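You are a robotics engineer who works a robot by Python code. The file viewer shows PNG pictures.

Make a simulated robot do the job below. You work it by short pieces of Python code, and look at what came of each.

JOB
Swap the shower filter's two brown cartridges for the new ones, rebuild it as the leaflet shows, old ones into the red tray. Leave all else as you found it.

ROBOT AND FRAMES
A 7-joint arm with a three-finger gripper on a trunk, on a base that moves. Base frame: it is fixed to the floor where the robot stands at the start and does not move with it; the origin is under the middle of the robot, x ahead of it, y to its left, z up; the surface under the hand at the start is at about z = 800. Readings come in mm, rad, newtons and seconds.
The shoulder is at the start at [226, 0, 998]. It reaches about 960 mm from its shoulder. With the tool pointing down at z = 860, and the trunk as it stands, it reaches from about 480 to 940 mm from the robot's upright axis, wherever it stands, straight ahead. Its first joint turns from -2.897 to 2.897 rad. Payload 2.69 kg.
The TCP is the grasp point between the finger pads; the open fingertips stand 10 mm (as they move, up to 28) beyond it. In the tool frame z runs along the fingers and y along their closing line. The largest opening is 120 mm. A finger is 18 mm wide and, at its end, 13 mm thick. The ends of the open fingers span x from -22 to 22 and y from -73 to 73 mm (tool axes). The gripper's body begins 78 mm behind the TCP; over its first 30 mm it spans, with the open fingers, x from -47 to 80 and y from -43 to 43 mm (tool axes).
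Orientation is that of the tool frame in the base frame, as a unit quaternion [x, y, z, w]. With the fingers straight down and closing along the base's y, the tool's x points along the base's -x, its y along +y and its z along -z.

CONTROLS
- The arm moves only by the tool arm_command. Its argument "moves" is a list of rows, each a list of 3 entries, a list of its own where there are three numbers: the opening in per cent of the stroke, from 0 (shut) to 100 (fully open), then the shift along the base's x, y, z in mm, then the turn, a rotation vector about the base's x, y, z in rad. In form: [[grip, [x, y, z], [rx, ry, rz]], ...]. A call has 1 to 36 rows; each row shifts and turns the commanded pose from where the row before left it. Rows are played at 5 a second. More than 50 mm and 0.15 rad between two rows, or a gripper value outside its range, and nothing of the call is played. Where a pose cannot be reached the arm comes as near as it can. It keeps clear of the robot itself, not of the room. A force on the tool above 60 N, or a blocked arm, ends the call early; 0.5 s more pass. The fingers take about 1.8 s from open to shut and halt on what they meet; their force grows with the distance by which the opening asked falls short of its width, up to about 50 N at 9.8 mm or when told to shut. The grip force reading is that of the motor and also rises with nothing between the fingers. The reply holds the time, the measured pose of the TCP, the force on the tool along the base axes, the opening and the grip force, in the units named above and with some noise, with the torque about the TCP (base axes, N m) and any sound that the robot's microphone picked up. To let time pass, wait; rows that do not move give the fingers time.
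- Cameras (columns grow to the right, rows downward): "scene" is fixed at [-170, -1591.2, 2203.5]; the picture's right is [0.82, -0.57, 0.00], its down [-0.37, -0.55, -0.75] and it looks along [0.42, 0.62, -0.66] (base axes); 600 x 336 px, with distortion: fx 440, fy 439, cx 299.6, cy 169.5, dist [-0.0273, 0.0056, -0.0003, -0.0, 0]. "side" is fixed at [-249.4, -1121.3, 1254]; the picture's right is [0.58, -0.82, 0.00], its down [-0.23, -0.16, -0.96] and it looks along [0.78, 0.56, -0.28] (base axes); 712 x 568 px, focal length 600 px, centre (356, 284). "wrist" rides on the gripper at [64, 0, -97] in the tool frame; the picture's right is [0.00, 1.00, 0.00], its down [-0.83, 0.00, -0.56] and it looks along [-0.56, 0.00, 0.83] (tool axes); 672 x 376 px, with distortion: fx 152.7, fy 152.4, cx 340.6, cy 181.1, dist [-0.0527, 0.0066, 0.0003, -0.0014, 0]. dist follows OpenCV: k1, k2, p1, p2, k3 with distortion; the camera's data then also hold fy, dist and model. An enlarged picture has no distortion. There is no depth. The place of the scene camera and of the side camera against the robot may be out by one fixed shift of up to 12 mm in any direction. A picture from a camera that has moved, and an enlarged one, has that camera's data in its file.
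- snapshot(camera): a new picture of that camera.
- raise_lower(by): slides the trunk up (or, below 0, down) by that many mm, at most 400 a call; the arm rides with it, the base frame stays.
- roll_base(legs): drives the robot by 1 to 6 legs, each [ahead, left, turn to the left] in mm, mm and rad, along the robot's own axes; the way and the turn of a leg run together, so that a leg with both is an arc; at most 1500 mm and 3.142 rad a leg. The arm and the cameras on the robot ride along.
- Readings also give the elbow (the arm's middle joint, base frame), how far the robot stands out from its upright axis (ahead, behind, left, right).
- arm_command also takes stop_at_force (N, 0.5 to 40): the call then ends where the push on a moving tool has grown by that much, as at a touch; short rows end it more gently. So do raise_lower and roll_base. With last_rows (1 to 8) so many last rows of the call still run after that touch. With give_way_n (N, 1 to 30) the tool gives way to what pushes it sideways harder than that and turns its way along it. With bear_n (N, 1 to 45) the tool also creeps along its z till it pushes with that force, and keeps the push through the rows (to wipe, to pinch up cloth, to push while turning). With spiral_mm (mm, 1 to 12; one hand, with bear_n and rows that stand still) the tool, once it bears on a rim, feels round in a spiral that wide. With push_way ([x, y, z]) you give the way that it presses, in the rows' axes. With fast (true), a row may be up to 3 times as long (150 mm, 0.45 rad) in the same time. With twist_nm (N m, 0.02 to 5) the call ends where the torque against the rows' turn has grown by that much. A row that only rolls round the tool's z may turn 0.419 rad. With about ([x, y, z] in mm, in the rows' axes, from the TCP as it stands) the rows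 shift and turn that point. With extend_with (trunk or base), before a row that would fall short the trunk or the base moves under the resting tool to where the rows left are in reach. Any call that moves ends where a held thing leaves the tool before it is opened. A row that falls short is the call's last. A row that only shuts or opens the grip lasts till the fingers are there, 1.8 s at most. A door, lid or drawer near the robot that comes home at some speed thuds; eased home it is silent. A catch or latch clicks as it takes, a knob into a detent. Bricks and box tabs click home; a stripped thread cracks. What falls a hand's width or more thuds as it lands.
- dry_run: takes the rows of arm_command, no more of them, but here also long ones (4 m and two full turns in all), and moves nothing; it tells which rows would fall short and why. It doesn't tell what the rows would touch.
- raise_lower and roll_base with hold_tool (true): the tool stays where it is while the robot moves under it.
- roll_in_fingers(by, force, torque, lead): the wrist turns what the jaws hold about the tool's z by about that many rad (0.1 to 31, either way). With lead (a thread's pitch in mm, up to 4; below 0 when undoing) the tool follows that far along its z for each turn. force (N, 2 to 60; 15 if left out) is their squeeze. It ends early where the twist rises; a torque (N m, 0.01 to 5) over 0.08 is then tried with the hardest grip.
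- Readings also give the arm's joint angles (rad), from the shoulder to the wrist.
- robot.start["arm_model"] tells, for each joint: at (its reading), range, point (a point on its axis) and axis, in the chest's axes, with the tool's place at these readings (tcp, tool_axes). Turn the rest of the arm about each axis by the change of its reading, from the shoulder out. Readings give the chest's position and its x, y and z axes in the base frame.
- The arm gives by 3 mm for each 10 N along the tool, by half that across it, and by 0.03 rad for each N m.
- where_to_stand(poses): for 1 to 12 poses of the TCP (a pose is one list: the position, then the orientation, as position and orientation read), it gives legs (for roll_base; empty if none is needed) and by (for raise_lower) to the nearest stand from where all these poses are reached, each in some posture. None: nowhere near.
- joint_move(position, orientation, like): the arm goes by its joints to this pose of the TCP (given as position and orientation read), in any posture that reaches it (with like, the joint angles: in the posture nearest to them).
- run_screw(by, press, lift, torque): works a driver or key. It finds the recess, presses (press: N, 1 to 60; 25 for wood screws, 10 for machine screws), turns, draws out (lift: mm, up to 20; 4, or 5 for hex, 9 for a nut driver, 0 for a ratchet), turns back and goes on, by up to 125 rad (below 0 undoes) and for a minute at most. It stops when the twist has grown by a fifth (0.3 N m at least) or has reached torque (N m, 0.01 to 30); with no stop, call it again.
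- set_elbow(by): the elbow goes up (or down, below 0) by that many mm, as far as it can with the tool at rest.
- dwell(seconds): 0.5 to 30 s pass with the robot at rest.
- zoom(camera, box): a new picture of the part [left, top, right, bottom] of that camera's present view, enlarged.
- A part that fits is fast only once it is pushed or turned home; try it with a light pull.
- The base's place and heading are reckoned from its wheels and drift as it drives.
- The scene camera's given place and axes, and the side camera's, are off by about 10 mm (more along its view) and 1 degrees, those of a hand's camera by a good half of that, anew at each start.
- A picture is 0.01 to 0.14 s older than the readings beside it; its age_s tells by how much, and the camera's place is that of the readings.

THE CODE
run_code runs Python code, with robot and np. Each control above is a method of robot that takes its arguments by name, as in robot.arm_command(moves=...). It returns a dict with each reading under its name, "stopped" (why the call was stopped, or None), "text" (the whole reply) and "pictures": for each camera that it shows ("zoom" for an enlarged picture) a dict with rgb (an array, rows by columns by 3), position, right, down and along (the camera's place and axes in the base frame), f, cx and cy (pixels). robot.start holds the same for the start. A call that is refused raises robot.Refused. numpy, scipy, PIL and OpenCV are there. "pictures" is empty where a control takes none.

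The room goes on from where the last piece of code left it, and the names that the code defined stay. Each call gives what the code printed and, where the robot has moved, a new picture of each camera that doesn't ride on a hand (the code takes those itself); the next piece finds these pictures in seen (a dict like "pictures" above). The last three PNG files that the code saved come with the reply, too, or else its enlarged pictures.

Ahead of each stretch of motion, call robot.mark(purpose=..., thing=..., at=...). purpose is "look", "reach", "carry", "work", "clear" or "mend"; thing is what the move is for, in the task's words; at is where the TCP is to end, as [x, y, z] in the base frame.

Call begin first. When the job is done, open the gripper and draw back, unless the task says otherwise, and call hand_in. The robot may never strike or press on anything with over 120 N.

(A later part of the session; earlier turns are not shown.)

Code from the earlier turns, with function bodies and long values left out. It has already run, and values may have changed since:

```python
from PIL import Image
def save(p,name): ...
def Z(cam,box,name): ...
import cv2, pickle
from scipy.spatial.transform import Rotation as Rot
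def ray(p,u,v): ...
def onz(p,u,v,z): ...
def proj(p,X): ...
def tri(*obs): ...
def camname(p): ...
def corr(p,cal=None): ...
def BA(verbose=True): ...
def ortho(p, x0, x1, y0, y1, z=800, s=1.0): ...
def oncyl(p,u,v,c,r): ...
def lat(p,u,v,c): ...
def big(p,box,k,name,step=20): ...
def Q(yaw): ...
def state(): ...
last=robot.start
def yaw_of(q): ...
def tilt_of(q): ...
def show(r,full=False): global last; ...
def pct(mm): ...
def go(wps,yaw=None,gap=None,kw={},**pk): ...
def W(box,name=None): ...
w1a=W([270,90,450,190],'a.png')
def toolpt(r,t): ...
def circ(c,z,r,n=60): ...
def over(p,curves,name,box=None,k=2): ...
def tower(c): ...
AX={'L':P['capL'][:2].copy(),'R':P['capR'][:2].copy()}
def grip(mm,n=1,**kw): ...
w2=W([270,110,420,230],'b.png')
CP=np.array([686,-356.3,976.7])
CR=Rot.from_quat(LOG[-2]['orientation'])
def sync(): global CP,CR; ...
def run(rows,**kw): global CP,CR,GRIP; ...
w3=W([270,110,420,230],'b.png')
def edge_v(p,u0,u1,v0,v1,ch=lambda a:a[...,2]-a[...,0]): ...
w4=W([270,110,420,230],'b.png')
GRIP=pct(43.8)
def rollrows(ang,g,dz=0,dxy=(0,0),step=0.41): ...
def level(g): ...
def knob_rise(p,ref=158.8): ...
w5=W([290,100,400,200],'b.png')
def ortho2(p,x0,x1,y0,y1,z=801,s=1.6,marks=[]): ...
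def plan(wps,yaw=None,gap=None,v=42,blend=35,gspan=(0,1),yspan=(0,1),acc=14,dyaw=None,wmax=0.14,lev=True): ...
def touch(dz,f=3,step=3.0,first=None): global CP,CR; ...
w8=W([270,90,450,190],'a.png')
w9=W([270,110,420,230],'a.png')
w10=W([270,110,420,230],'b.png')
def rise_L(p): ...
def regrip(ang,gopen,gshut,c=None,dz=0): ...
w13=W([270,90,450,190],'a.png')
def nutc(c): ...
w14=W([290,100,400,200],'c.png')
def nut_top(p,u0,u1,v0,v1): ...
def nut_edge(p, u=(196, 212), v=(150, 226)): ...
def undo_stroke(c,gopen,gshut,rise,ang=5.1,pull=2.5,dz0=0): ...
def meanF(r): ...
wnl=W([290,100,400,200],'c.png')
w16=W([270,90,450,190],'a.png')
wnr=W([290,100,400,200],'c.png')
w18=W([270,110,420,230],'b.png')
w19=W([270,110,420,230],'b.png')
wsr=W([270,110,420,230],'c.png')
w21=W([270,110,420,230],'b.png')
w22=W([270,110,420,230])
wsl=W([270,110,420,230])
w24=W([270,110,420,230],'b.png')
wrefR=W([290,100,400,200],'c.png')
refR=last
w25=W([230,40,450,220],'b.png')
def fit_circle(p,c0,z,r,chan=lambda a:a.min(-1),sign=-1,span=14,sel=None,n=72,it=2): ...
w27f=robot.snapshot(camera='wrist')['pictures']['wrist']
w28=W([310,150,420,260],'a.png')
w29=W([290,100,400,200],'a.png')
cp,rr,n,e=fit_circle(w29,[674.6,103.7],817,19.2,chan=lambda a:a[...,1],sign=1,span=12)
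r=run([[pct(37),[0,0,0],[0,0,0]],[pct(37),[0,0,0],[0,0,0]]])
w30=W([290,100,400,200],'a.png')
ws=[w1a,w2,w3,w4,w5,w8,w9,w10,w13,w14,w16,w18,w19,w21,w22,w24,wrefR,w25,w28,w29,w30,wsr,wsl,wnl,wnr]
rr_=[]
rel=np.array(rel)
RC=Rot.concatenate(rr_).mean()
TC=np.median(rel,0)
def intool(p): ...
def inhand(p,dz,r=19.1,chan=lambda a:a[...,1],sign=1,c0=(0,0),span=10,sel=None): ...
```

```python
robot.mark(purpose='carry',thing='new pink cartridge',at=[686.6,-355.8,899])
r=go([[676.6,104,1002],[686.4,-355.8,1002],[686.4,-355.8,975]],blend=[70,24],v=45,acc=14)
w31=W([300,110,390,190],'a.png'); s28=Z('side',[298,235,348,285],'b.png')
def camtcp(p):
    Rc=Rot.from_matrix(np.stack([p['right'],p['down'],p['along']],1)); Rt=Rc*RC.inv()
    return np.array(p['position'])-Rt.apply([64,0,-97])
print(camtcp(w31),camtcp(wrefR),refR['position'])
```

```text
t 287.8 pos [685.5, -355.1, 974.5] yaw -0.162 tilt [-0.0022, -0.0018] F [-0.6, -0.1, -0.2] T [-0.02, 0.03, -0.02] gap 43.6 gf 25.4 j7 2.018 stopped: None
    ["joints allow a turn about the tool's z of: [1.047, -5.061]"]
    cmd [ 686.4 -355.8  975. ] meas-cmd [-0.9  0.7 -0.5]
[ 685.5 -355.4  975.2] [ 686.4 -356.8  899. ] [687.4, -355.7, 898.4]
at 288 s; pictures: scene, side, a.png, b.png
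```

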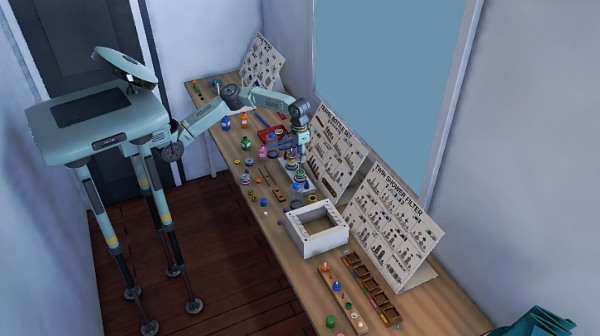

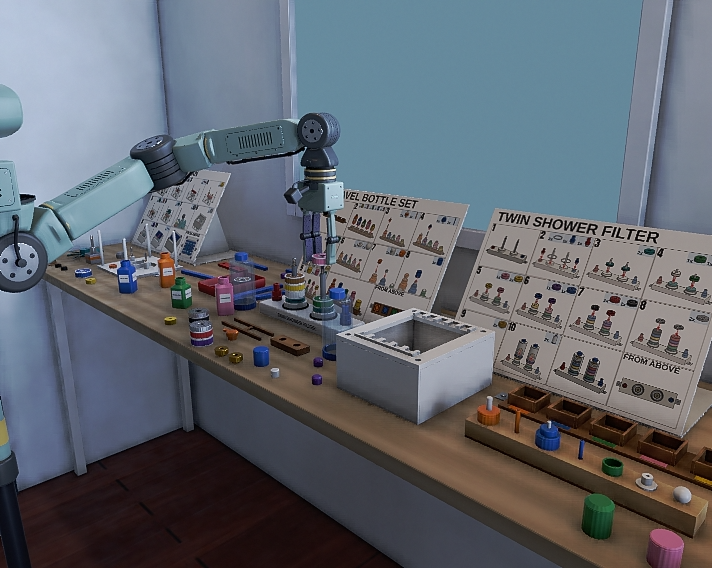

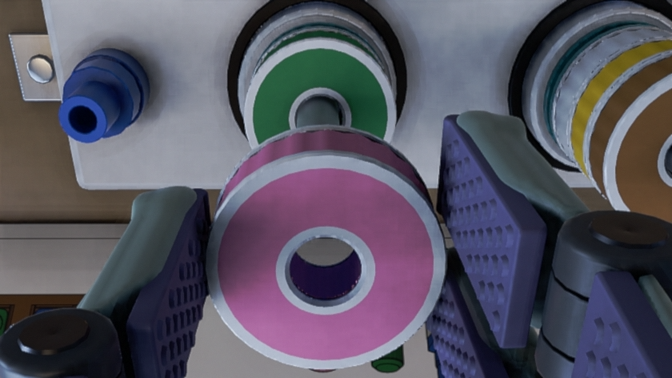

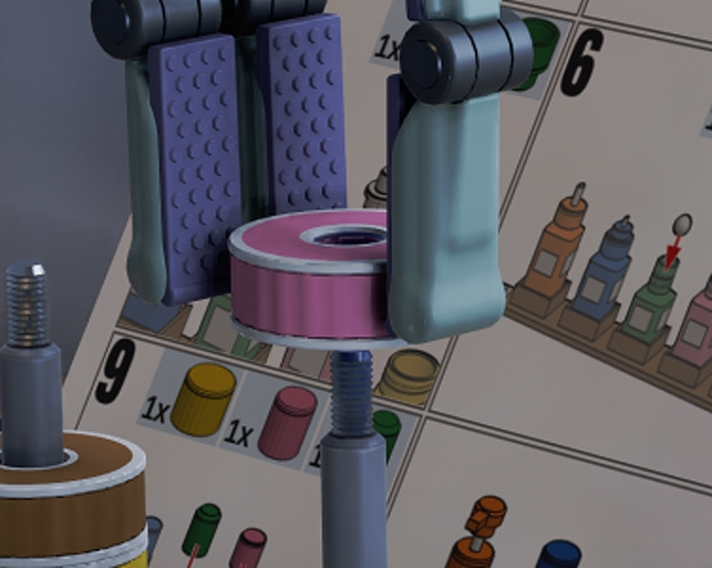

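```python
def slide(c,z1,f=6,step=5.0):
    """guarded descent along a rod; keeps the commanded xy and orientation after a stop"""
    global CP,CR
    dz=CP[2]-z1; n=int(np.ceil(dz/step)); d=np.array(c)-CP[:2]; cr=CR
    rows=[[GRIP,[float(d[0]) if i==0 else 0,float(d[1]) if i==0 else 0,-dz/n],[0,0,0]] for i in range(n)]
    r=run(rows,stop_at_force=f)
    if r['stopped']: CP=np.array([c[0],c[1],r['position'][2]]); CR=cr
    return r
r=slide([686.9,-356.1],893)
s29=Z('side',[290,245,360,315],'a.png'); w32=W([290,100,400,200],'b.png')
```

```text
t 291.8 pos [686.4, -355.5, 899.0] yaw -0.162 tilt [-0.0022, -0.0018] F [0.0, -0.7, 1.9] T [0.02, -0.01, -0.02] gap 43.6 gf 25.6 j7 1.97 stopped: stopped in row 17: the force on the tool changed by as much as was asked; the commanded pose now lies on the row's line, as far along as the tool got
    ["joints allow a turn about the tool's z of: [1.047, -5.061]", "stopped in row 17: the force on the tool changed by as much as was asked; the commanded pose now lies on the row's line, as far along as the tool got"]
    cmd [ 686.4 -355.5  899. ] meas-cmd [0. 0. 0.]
at 292 s; pictures: scene, side, a.png, b.png
```

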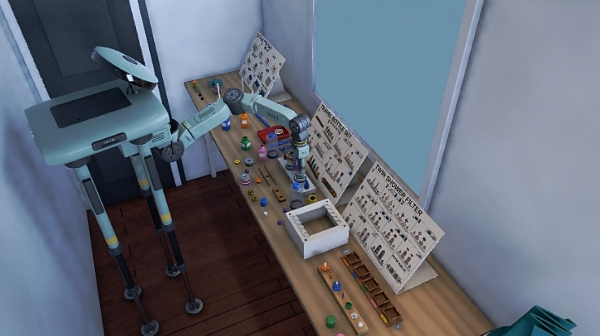

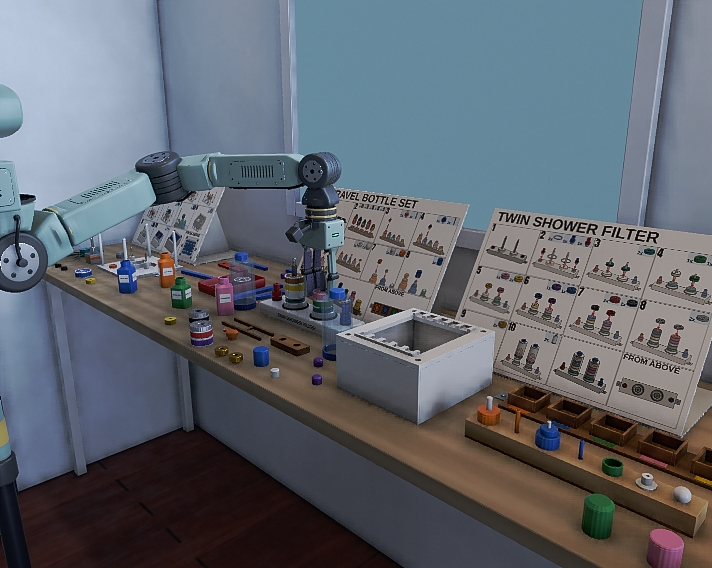

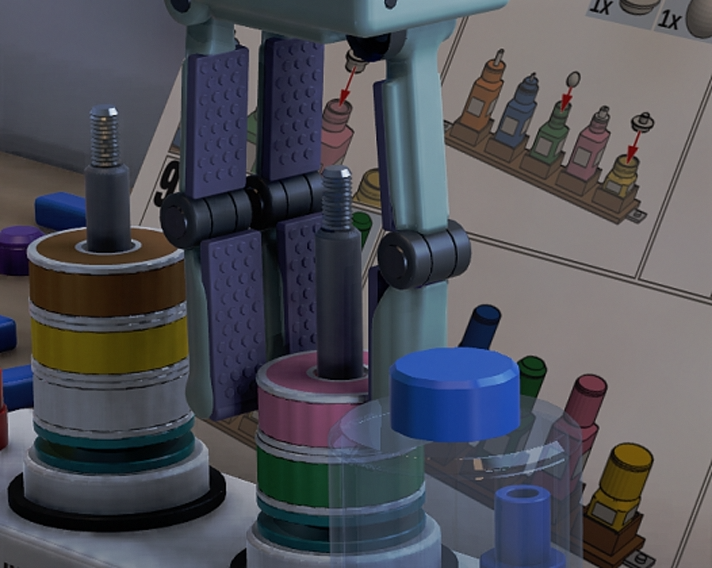

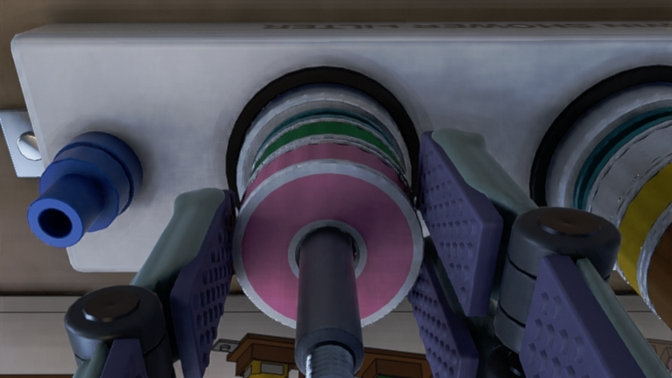

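```python
robot.mark(purpose='clear',thing='new pink cartridge',at=[686.9,-356,985])
grip(56)
robot.mark(purpose='reach',thing='old brown cartridge, red nozzle side',at=[702.5,-262.8,915.3])
r=go([[686.9,-356,1000],[702.5,-262.8,1000],[702.5,-262.8,915.3]],blend=[28,28])
s30=Z('side',[265,240,335,310],'a.png'); w33=W([270,110,420,230],'b.png')
```

```text
t 292.6 pos [686.3, -355.5, 899.0] yaw -0.162 tilt [-0.0022, -0.0018] F [-0.8, 0.1, -0.2] T [-0.01, -0.01, 0.03] gap 56.4 gf 0.0 j7 1.97 stopped: None
    ['mean force: [-0.08, 0.02, 0.39]', "joints allow a turn about the tool's z of: [1.047, -5.061]"]
    cmd [ 686.9 -356.1  899. ] meas-cmd [-0.6  0.6  0. ]
t 294.9 pos [701.2, -262.5, 916.4] yaw -0.162 tilt [-0.0022, -0.0018] F [-0.5, -0.3, -0.7] T [-0.01, 0.0, 0.01] gap 56.4 gf 0.0 j7 2.047 stopped: None
    ["joints allow a turn about the tool's z of: [0.873, -5.061]"]
    cmd [ 702.5 -262.8  915.3] meas-cmd [-1.3  0.3  1.1]
at 295 s; pictures: scene, side, a.png, b.png
```

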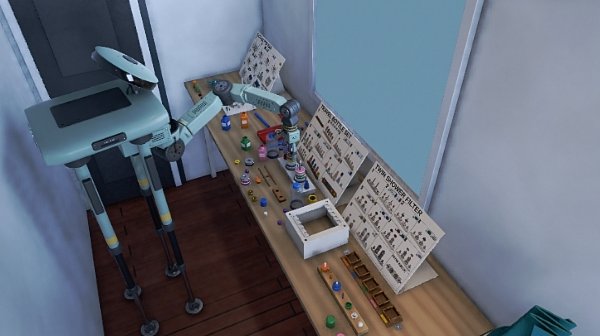

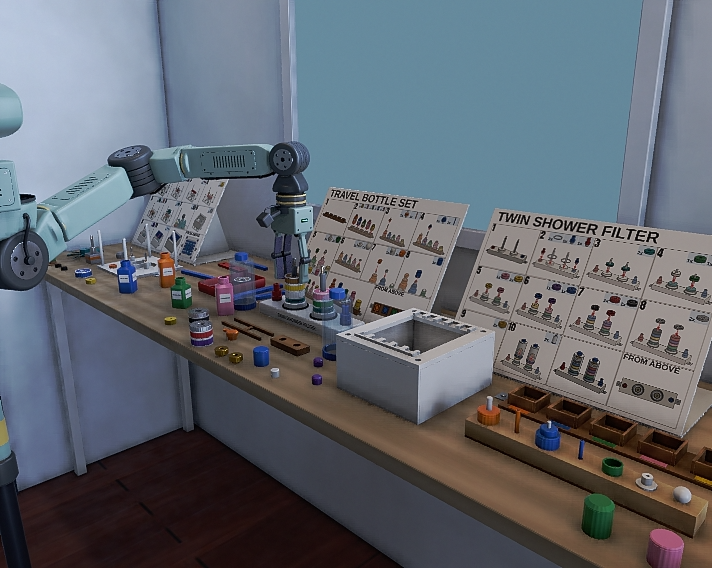

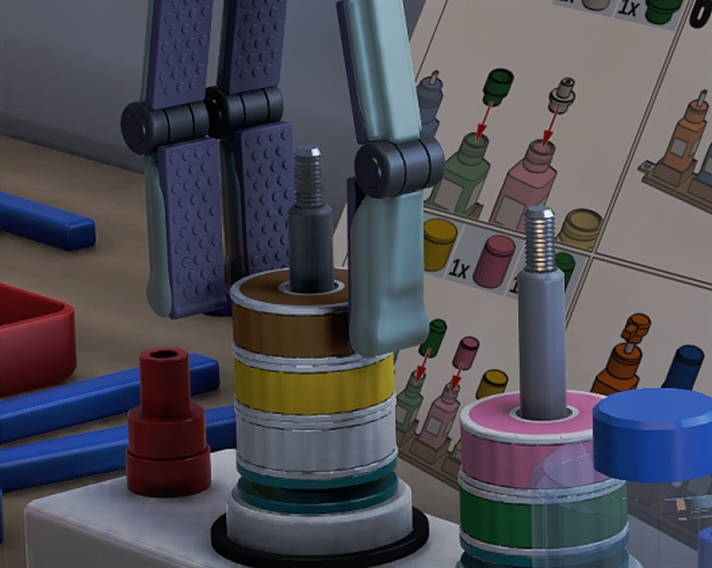

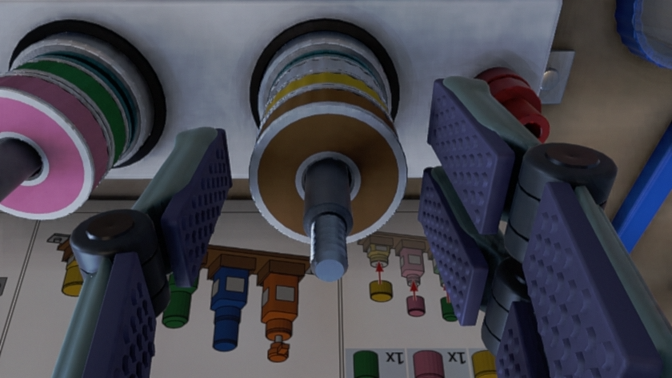

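```python
r=run([[pct(37),[0,0,0],[0,0,0]],[pct(37),[0,0,0],[0,0,0]]])
wrefL=W([290,100,400,200]); refL=last
robot.mark(purpose='carry',thing='old brown cartridge, red nozzle side',at=[755,30,835])
r=run([[GRIP,[0,0,5],[0,0,0]]]*2,stop_at_force=8)
assert not r['stopped']
r=go([[702.5,-262.8,1005],[755,29.5,1000],[755,29.5,845]],blend=[24,70],v=44,acc=13)
w34=W([230,40,450,220],'b.png')
print(inhand(wrefL,15),camtcp(wrefL),refL['position'])
```

```text
t 296.1 pos [701.2, -262.4, 916.6] yaw -0.162 tilt [-0.0022, -0.0018] F [-0.1, 0.0, -0.3] T [0.0, 0.01, 0.01] gap 43.6 gf 29.7 j7 2.047 stopped: None
    ['mean force: [-0.18, 0.22, 0.42]', "joints allow a turn about the tool's z of: [0.873, -5.061]"]
    cmd [ 702.5 -262.8  915.3] meas-cmd [-1.3  0.4  1.3]
t 296.9 pos [700.7, -262.2, 925.6] yaw -0.162 tilt [-0.0022, -0.0018] F [-0.1, -1.0, -0.6] T [0.02, -0.01, -0.03] gap 43.6 gf 30.0 j7 2.051 stopped: None
    ["joints allow a turn about the tool's z of: [0.873, -5.061]"]
    cmd [ 702.5 -262.8  925.3] meas-cmd [-1.8  0.6  0.3]
t 300.3 pos [754.2, 29.8, 845.5] yaw -0.162 tilt [-0.0022, -0.0018] F [-0.1, 0.7, -0.3] T [-0.04, 0.0, 0.0] gap 43.6 gf 29.8 j7 2.529 stopped: None
    ["joints allow a turn about the tool's z of: [0.349, -5.585]"]
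    cmd [755.   29.5 845. ] meas-cmd [-0.8  0.3  0.5]
(array([0.8, 0. ]), np.float64(19.03), 70, 0.04) [ 700.5 -262.8  916.9] [701.2, -262.4, 916.6]
at 300 s; pictures: scene, side, b.png
```

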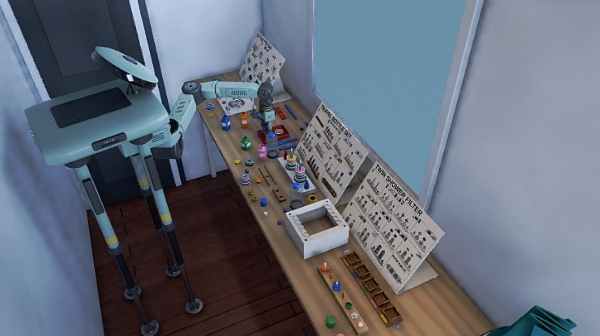

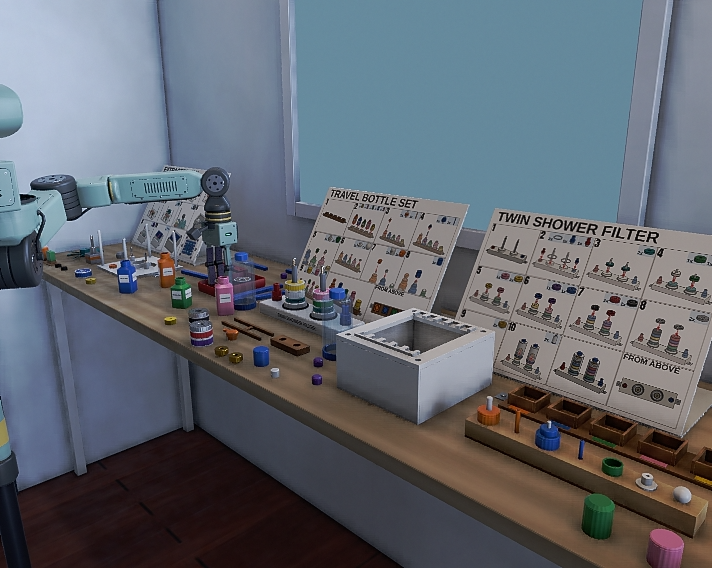

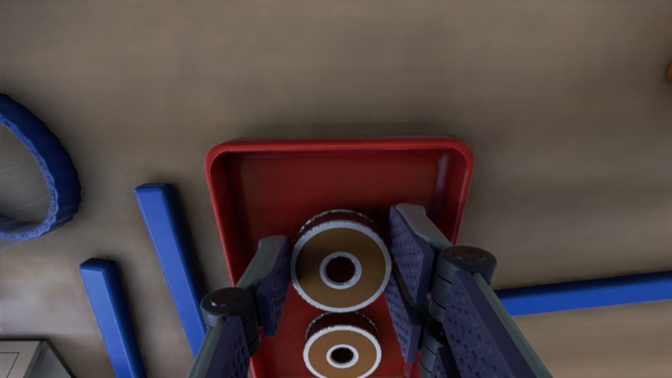

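```python
r=touch(17,f=3)
assert r['stopped'] and 829<r['position'][2]<841
robot.mark(purpose='clear',thing='old brown cartridge, red nozzle side',at=[755,30,900])
grip(50)
s31=Z('side',[45,215,195,320],'a.png'); c13=Z('scene',[185,70,265,130],'b.png')
Image.fromarray(ortho2(w27f,480,900,150,700,z=803,s=1.6)).save('c.png')
```

```text
t 301.9 pos [754.8, 30.7, 836.7] yaw -0.162 tilt [-0.0022, -0.0018] F [0.0, -0.5, 0.5] T [0.01, -0.01, 0.02] gap 43.6 gf 29.5 j7 2.527 stopped: stopped in row 5: the force on the tool changed by as much as was asked; the commanded pose now lies on the row's line, as far along as the tool got
    ["joints allow a turn about the tool's z of: [0.349, -5.585]", "stopped in row 5: the force on the tool changed by as much as was asked; the commanded pose now lies on the row's line, as far along as the tool got"]
    cmd [754.8  30.7 836.7] meas-cmd [0. 0. 0.]
t 302.4 pos [754.8, 30.7, 836.7] yaw -0.162 tilt [-0.0022, -0.0018] F [-1.8, 0.4, 1.0] T [0.02, 0.01, 0.02] gap 50.3 gf 0.0 j7 2.527 stopped: None
    ['mean force: [0.05, -0.18, 0.23]', "joints allow a turn about the tool's z of: [0.349, -5.585]"]
    cmd [755.   29.5 836.7] meas-cmd [-0.2  1.2  0. ]
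at 302 s; pictures: scene, side, a.png, b.png, c.png
```

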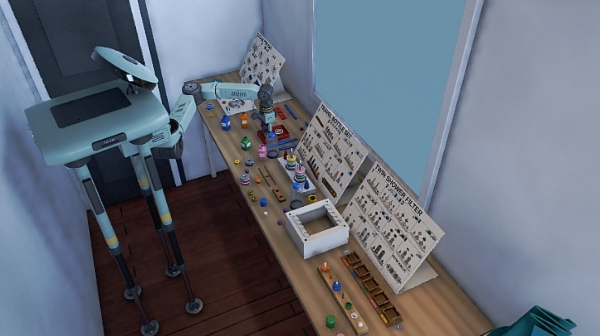

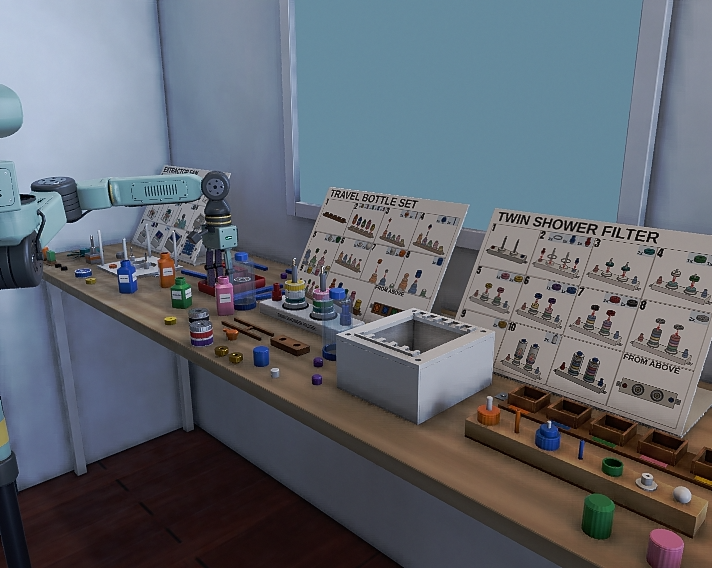

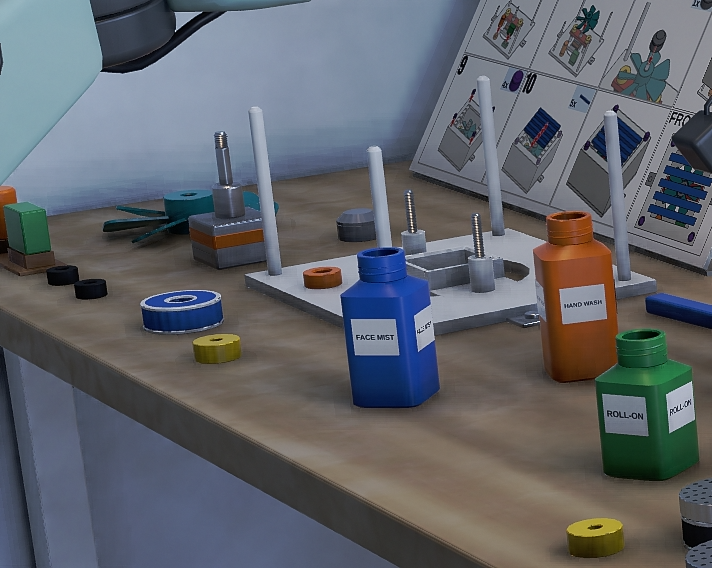

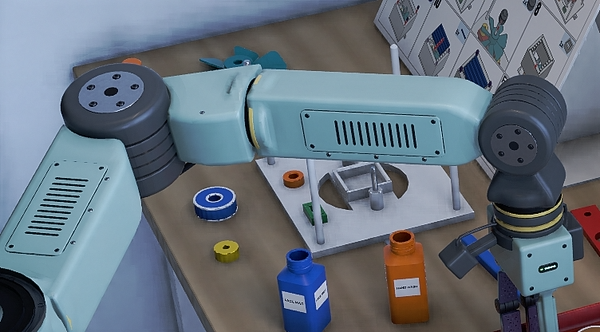

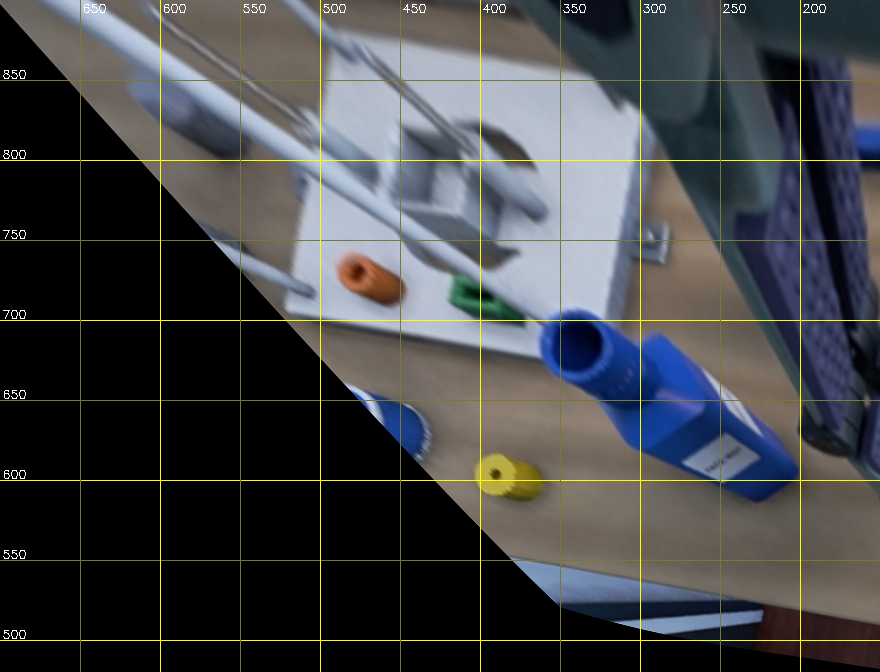

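```python
print(tri((corr(s31),181,298),(corr(c13),215,198))[0], onz(corr(s31),181,298,817))
b=onz(corr(s31),275,273,809); print('pole',b,lat(s31,255,107,b[:2]))
robot.mark(purpose='reach',thing='new blue cartridge',at=[629,453,831])
r=go([[755,29.5,985],[640,250,985],[628,453,975],[628,453,860]],gap=60,gspan=(0.15,0.5),dyaw=0.7,yspan=(0.12,0.8),blend=[55,90,55],v=45)
print(last['elbow'])
w35=W([290,100,400,200],'a.png'); w35f=robot.snapshot(camera='wrist')['pictures']['wrist']; save(w35f,'b.png')
```

```text
[628.9 449.7 817.3] [629.5 451.6 817. ]
pole [713.2 489.  809. ] (0.2, 913.3)
t 306.6 pos [625.8, 453.9, 859.1] yaw 0.538 tilt [0.0009, 0.0044] F [0.0, 0.3, 0.3] T [0.04, 0.02, -0.02] gap 59.5 gf 0.1 j7 2.784 stopped: None
    ["joints allow a turn about the tool's z of: [0.175, -5.76]"]
    cmd [628. 453. 860.] meas-cmd [-2.2  0.9 -0.9]
[282.2, 356.4, 1039.0]
at 307 s; pictures: scene, side, a.png, b.png
```

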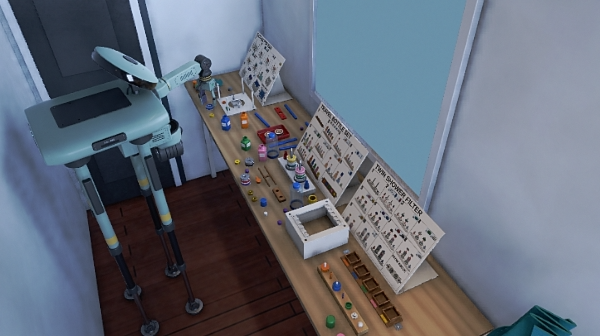

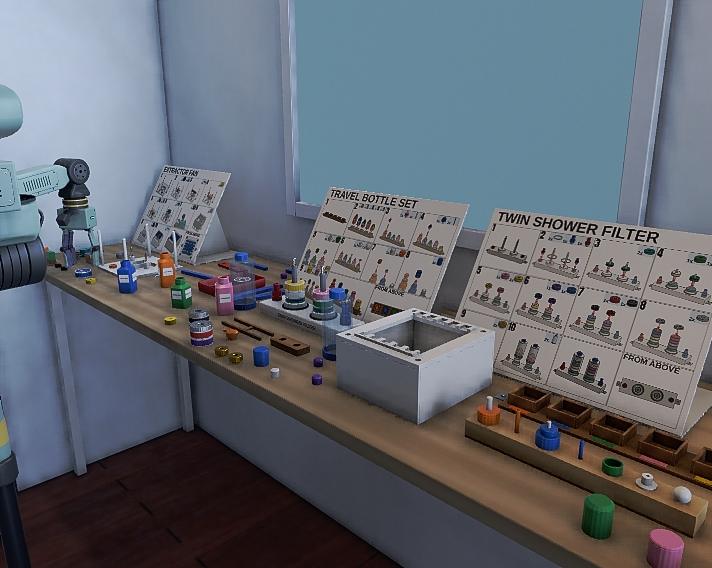

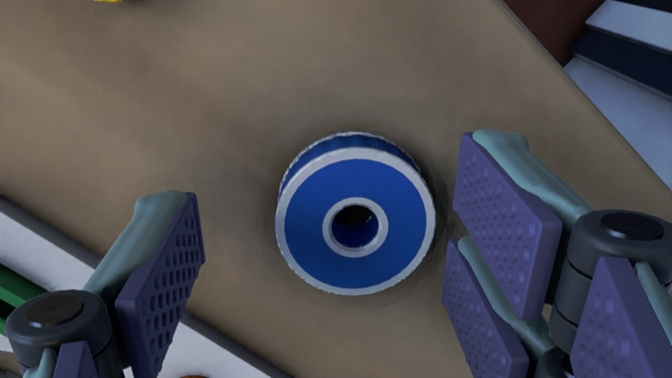

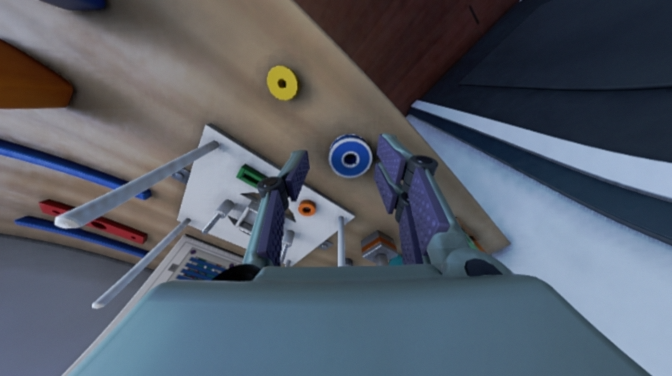

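```python
c0=onz(corr(w35),355,226,817)
cb,rr,n,e=fit_circle(w35,c0,817,19.1,chan=lambda a:a[...,0],sign=1,span=8); print(cb,rr,n,e,camtcp(w35))
w35b=W([290,100,400,200]); cb2=fit_circle(w35b,c0,817,19.1,chan=lambda a:a[...,0],sign=1,span=8)[0]; print(cb2)
assert np.linalg.norm(cb-cb2)<1.5
tgt=cb+0.5*(CP[:2]-camtcp(w35)[:2])
r=go([[*tgt,850],[*tgt,831]],blend=[6],kw=dict(stop_at_force=6))
assert not r['stopped']
w36=W([290,100,400,200],'a.png')
print(inhand(w36,last['position'][2]-817,chan=lambda a:a[...,0]))
```

```text
[629.1 463.2] 19.18 72 0.05 [627.2 452.  859.2]
[629.1 463.2]
t 308.3 pos [628.3, 464.9, 830.6] yaw 0.538 tilt [0.0009, 0.0044] F [-0.1, 0.1, -0.3] T [0.02, 0.03, 0.04] gap 59.5 gf 0.1 j7 2.812 stopped: None
    ["joints allow a turn about the tool's z of: [0.175, -5.76]"]
    cmd [629.5 463.7 831. ] meas-cmd [-1.2  1.2 -0.4]
(array([-0.4, -0.2]), np.float64(19.07), 72, 0.03)
at 308 s; pictures: scene, side, a.png
```

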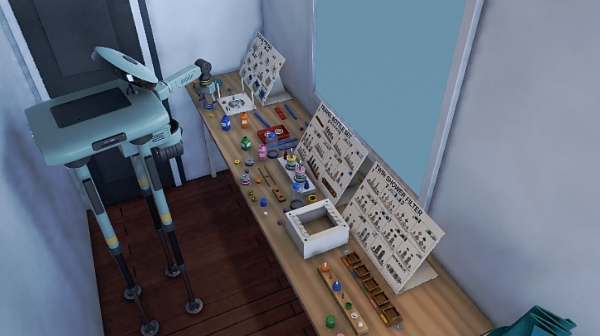

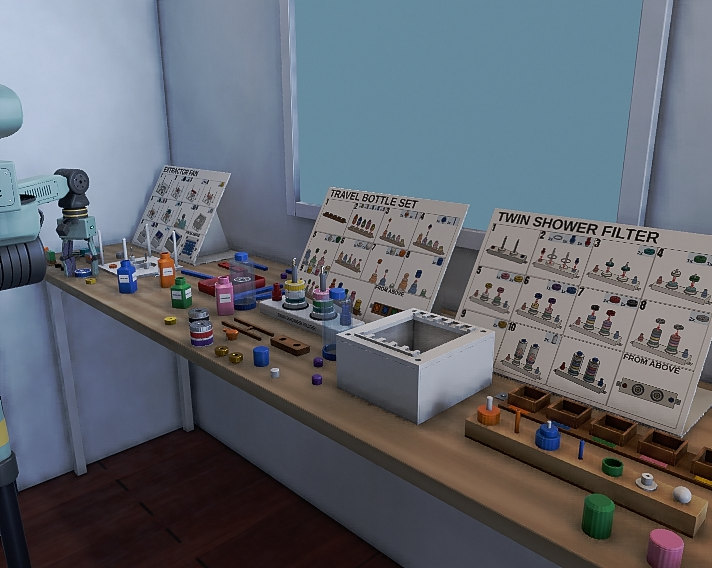

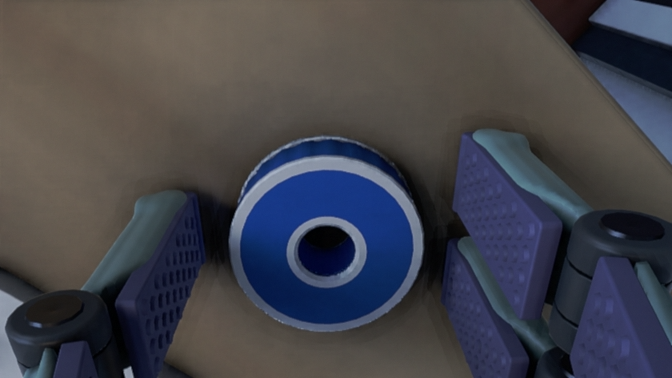

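```python
r=run([[pct(37),[0,0,0],[0,0,0]],[pct(37),[0,0,0],[0,0,0]]])
assert 42<r['finger_gap']<45
w37=W([290,100,400,200]); print(inhand(w37,13.6,chan=lambda a:a[...,0]))
robot.mark(purpose='carry',thing='new blue cartridge',at=[702.2,-262.7,914.5])
r=go([[629.5,463.7,985],[635,200,1002],[702.3,-262.7,1002],[702.3,-262.7,975]],dyaw=-0.7,yspan=(0.45,0.9),blend=[60,100,24],v=46,acc=14)
w38=W([300,110,390,190],'a.png'); s32=Z('side',[270,228,320,278],'b.png')
print(camtcp(w38))
```

```text
t 309.4 pos [628.3, 464.8, 830.5] yaw 0.538 tilt [0.0009, 0.0044] F [-0.8, -0.3, 0.0] T [0.01, 0.04, 0.01] gap 42.6 gf 26.0 j7 2.812 stopped: None
    ['mean force: [0.2, 0.12, 0.31]', "joints allow a turn about the tool's z of: [0.175, -5.76]"]
    cmd [629.5 463.7 831. ] meas-cmd [-1.2  1.1 -0.5]
(array([-0.3,  0. ]), np.float64(19.1), 72, 0.04)
t 314.4 pos [700.5, -262.5, 972.6] yaw -0.160 tilt [0.0017, -0.0041] F [0.1, 0.0, -1.3] T [0.01, -0.01, -0.01] gap 42.6 gf 25.9 j7 2.082 stopped: None
    ["joints allow a turn about the tool's z of: [0.873, -5.061]"]
    cmd [ 702.3 -262.7  975. ] meas-cmd [-1.8  0.2 -2.4]
[ 700.6 -262.3  974. ]
at 314 s; pictures: scene, side, a.png, b.png
```

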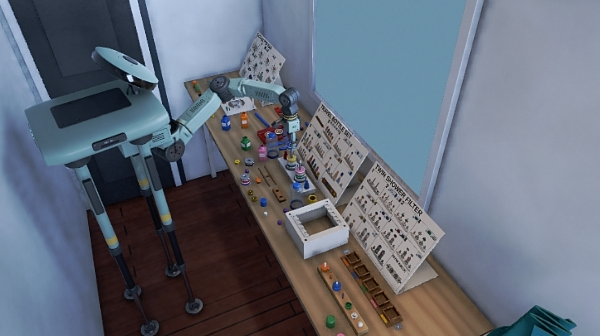

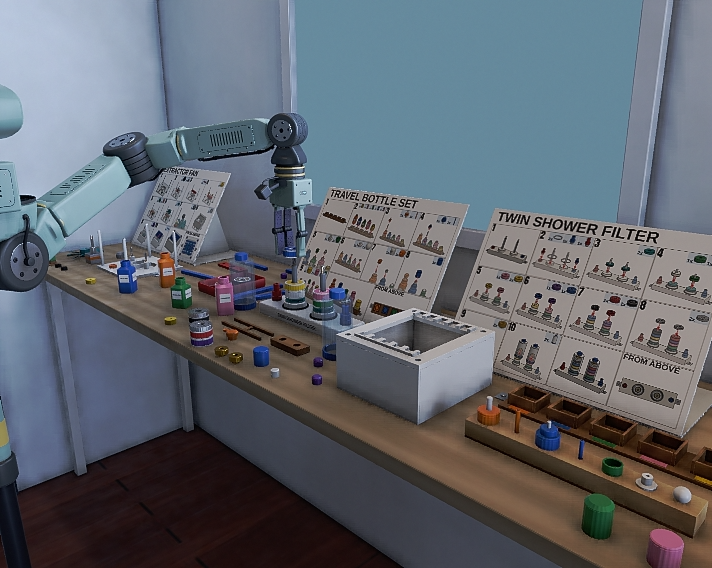

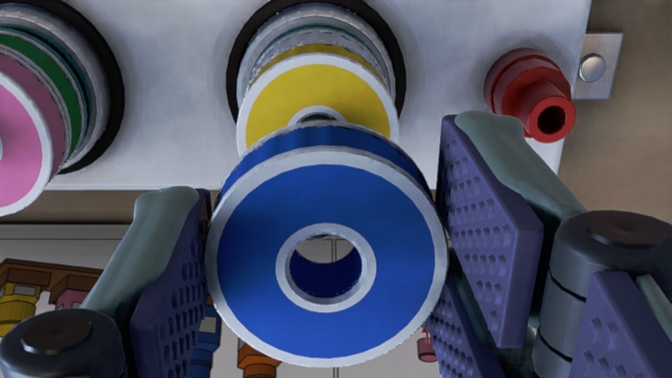

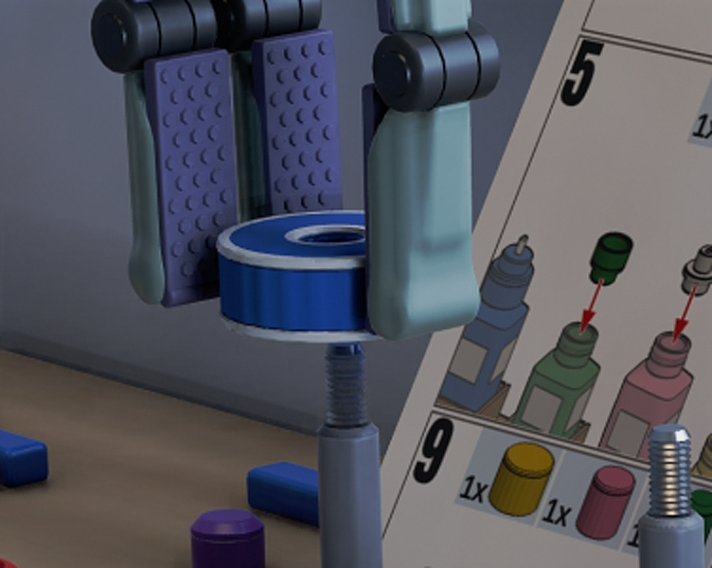

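```python
selfront=lambda a: np.cos(a+0.16)<0.1
print('yellow',fit_circle(w38,AX['L'],884.7,19.1,chan=lambda a:a[...,2],sign=1,span=10,sel=selfront))
print('blue',fit_circle(w38,AX['L'],camtcp(w38)[2]-13.6,19.1,chan=lambda a:a[...,0],sign=1,span=10))
print('earlier green',fit_circle(w31,AX['R'],868.6,19.1,chan=lambda a:a[...,0],sign=1,span=10,sel=selfront),'pink',fit_circle(w31,AX['R'],camtcp(w31)[2]-14.1,19.1,span=10,chan=lambda a:a[...,1],sign=1))
r=slide([703.5,-263.4],909)
s33=Z('side',[265,240,335,310],'a.png'); w39=W([290,100,400,200],'b.png')
```

```text
yellow (array([ 701.9, -263.1]), np.float64(19.22), 38, 0.03)
blue (array([ 700.5, -261.6]), np.float64(19.11), 72, 0.04)
earlier green (array([ 686.3, -355.4]), np.float64(19.28), 38, 0.04) pink (array([ 686.1, -354.9]), np.float64(19.03), 72, 0.02)
t 317.9 pos [702.6, -264.4, 915.0] yaw -0.160 tilt [0.0017, -0.0041] F [0.6, -0.6, 2.5] T [-0.03, 0.01, 0.0] gap 42.6 gf 25.7 j7 2.047 stopped: stopped in row 14: the force on the tool changed by as much as was asked; the commanded pose now lies on the row's line, as far along as the tool got
    ["joints allow a turn about the tool's z of: [0.873, -5.061]", "stopped in row 14: the force on the tool changed by as much as was asked; the commanded pose now lies on the row's line, as far along as the tool got"]
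    cmd [ 702.6 -264.4  915. ] meas-cmd [0. 0. 0.]
at 318 s; pictures: scene, side, a.png, b.png
```

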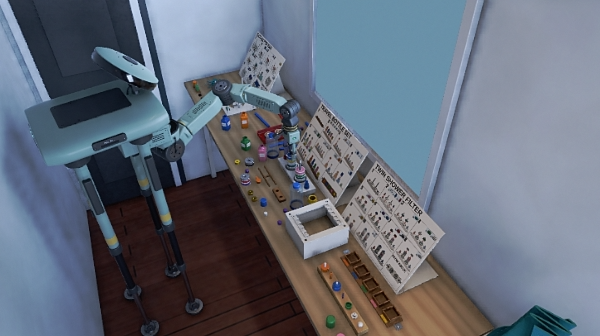

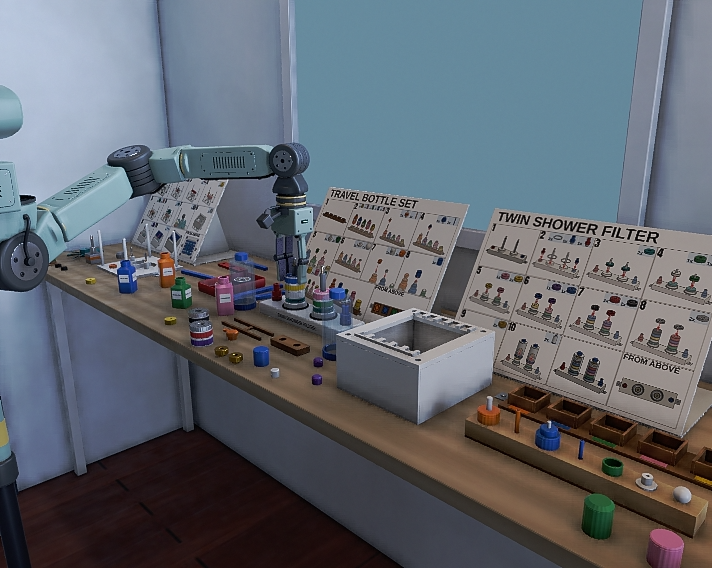

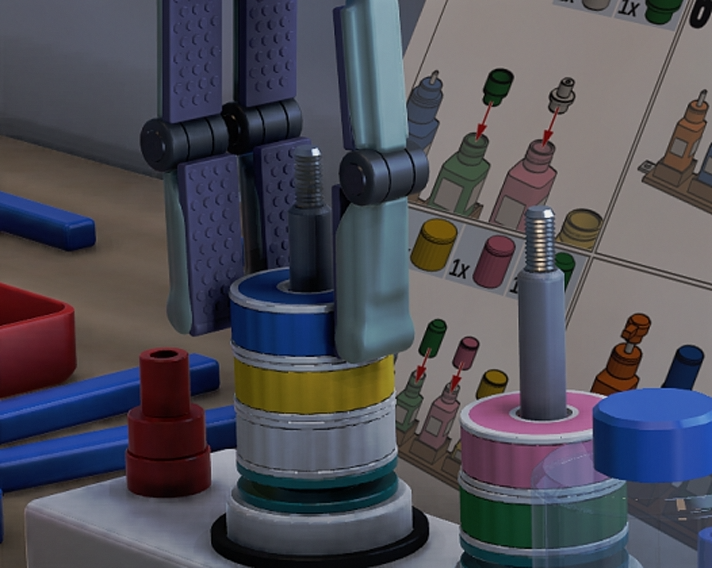

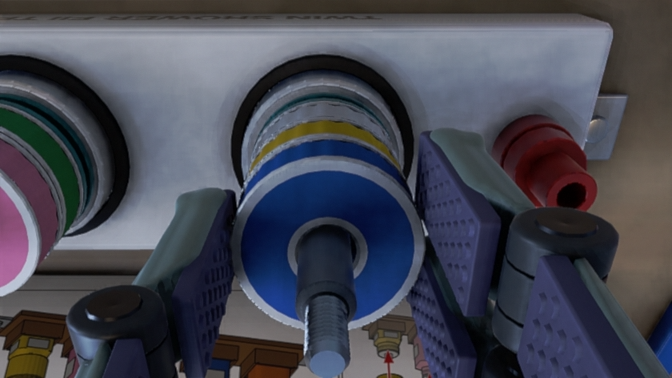

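```python
robot.mark(purpose='clear',thing='new blue cartridge',at=[702.5,-263,985])
grip(56)
robot.mark(purpose='reach',thing='strainer, red and purple cartridges',at=[480,-210,830.6])
r=go([[703,-263.3,995],[520,-220,965],[480,-210,915],[480,-210,880]],blend=[26,60,25],gap=58)
w40=W([270,110,420,230],'a.png')
def strainer(p,c0,z,span=8): return fit_circle(p,c0,z,7.6,chan=lambda a:a.mean(-1),sign=1,span=span)
over(w40,[circ([480.3,-210.2],842,22),circ([480.3,-210.2],842,7.5)],'a.png')
over(wsr,[circ([480.3,-210.2],842,22),circ([480.3,-210.2],842,7.5)],'b.png')
print(camtcp(w40),camtcp(wsr))
```

```text
t 318.8 pos [702.6, -264.3, 915.0] yaw -0.160 tilt [0.0017, -0.0041] F [0.3, -0.6, 0.2] T [-0.01, 0.01, -0.02] gap 55.5 gf 0.1 j7 2.047 stopped: None
    ['mean force: [-0.08, -0.22, 0.09]', "joints allow a turn about the tool's z of: [0.873, -5.061]"]
    cmd [ 703.5 -263.4  915. ] meas-cmd [-0.9 -0.9  0. ]
t 321.6 pos [480.1, -209.7, 878.7] yaw -0.160 tilt [0.0038, -0.0023] F [-0.3, -0.7, -0.6] T [0.03, -0.02, 0.0] gap 56.8 gf 0.0 j7 1.487 stopped: None
    ["joints allow a turn about the tool's z of: [1.571, -4.538]"]
    cmd [ 480. -210.  880.] meas-cmd [ 0.1  0.3 -1.3]
[ 478.4 -211.4  878.4] [ 480.2 -210.   830.6]
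at 322 s; pictures: scene, side, a.png, b.png
```

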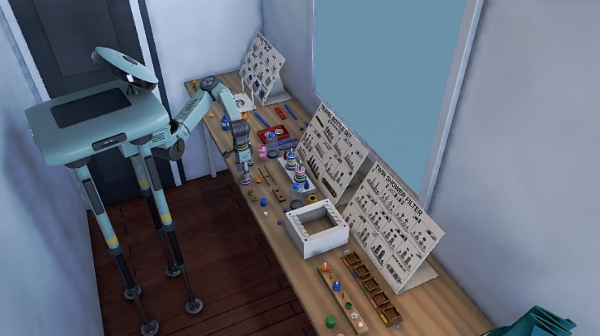

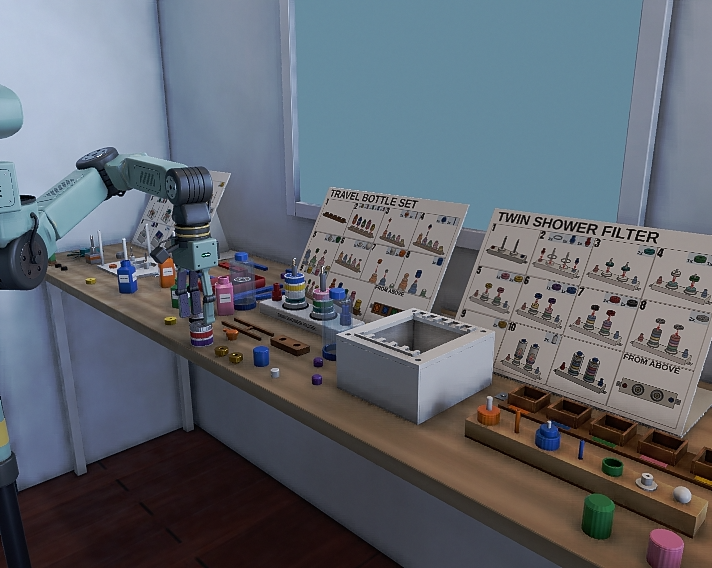

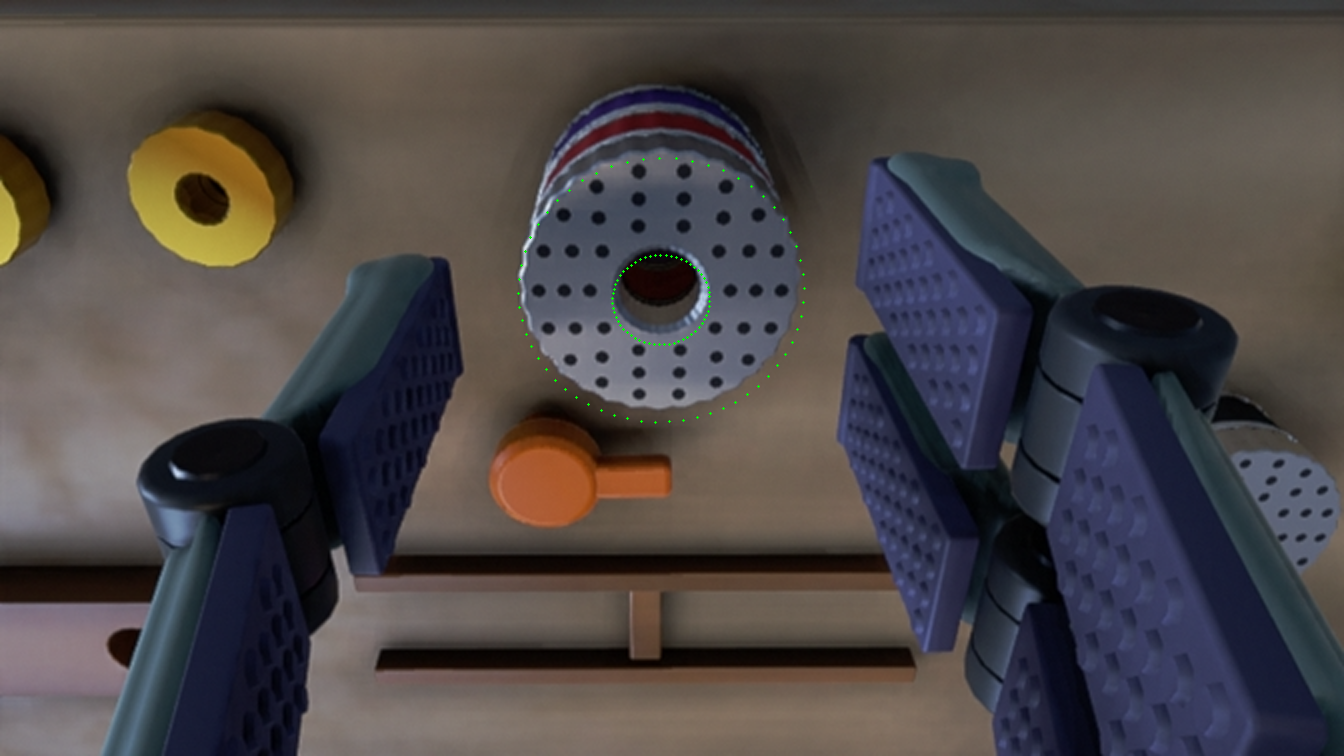

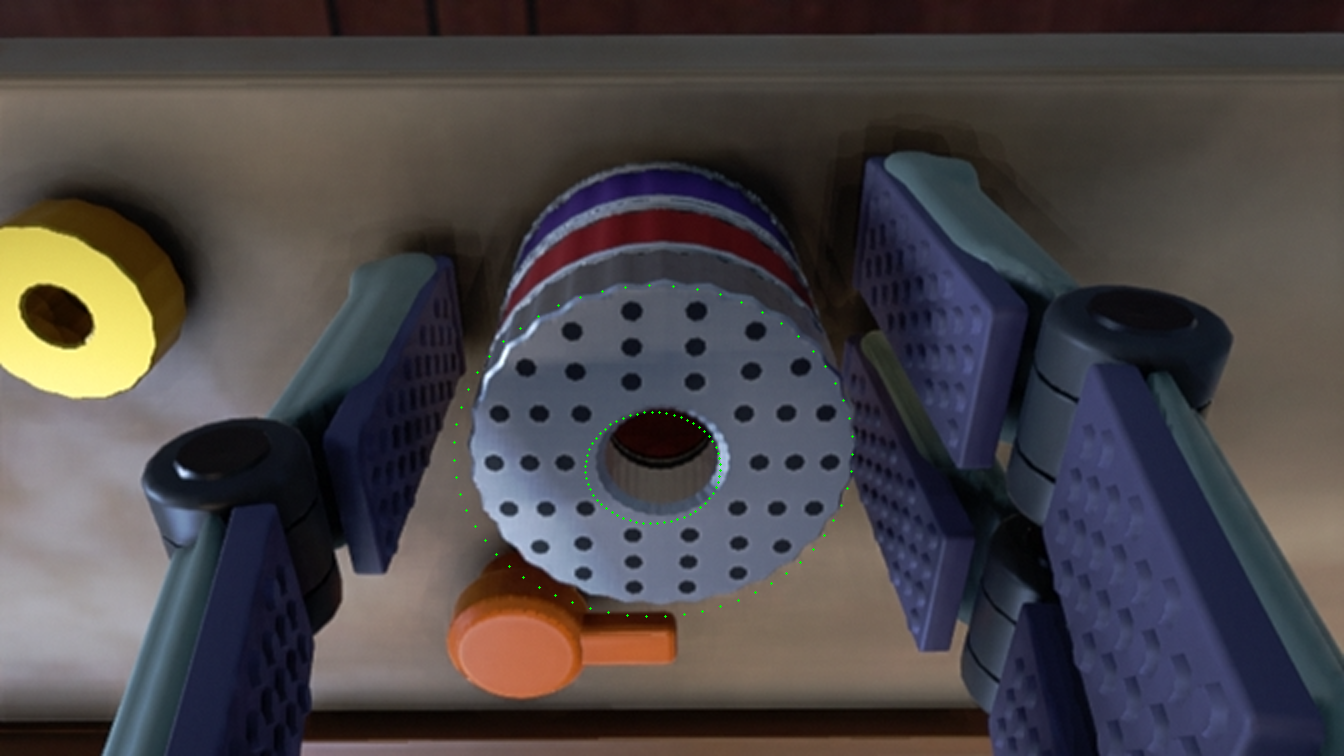

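```python
r=go([[480.2,-209.8,830.8]])
r=run([[pct(36),[0,0,0],[0,0,0]],[pct(36),[0,0,0],[0,0,0]]])
assert 42<r['finger_gap']<45
w41=W([270,110,420,230])
robot.mark(purpose='carry',thing='strainer, red and purple cartridges',at=[686.7,-355.9,914.6])
r=go([[480.2,-209.8,920],[560,-266,1002],[686.7,-355.9,1002],[686.7,-355.9,975]],blend=[30,55,24],v=36,acc=11)
w42=W([270,110,420,230]); s34=Z('side',[298,230,348,280],'b.png')
Image.fromarray(cv2.resize(np.hstack([p['rgb'][0:330,200:460] for p in (w19,w41,w42)]),None,fx=1.8,fy=1.8,interpolation=cv2.INTER_CUBIC)).save('a.png')
print(camtcp(w42))
print('pink',fit_circle(w42,AX['R'],884.7,19.1,chan=lambda a:a[...,1],sign=1,span=10,sel=lambda a: np.cos(a+0.16)<-0.5))
```

```text
t 322.9 pos [479.0, -209.5, 830.1] yaw -0.160 tilt [0.0017, -0.0041] F [0.0, -0.2, -0.1] T [0.01, 0.0, -0.01] gap 56.8 gf 0.0 j7 1.461 stopped: None
    ["joints allow a turn about the tool's z of: [1.571, -4.538]"]
    cmd [ 480.2 -209.8  830.8] meas-cmd [-1.2  0.3 -0.7]
t 324.0 pos [479.1, -209.6, 830.0] yaw -0.160 tilt [0.0017, -0.0041] F [0.1, -0.1, 1.0] T [-0.02, -0.05, -0.01] gap 43.4 gf 31.6 j7 1.461 stopped: None
    ['mean force: [0.07, -0.09, 0.23]', "joints allow a turn about the tool's z of: [1.571, -4.538]"]
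    cmd [ 480.2 -209.8  830.8] meas-cmd [-1.1  0.2 -0.8]
t 327.3 pos [685.9, -356.6, 974.3] yaw -0.160 tilt [0.0038, -0.0023] F [-0.8, 0.4, 0.2] T [0.02, 0.0, -0.01] gap 43.4 gf 31.4 j7 1.997 stopped: None
    ["joints allow a turn about the tool's z of: [1.047, -5.061]"]
    cmd [ 686.7 -355.9  975. ] meas-cmd [-0.8 -0.7 -0.7]
[ 685.9 -355.5  974.8]
pink (array([ 686.7, -355.2]), np.float64(19.15), 24, 0.05)
at 327 s; pictures: scene, side, b.png, a.png
```

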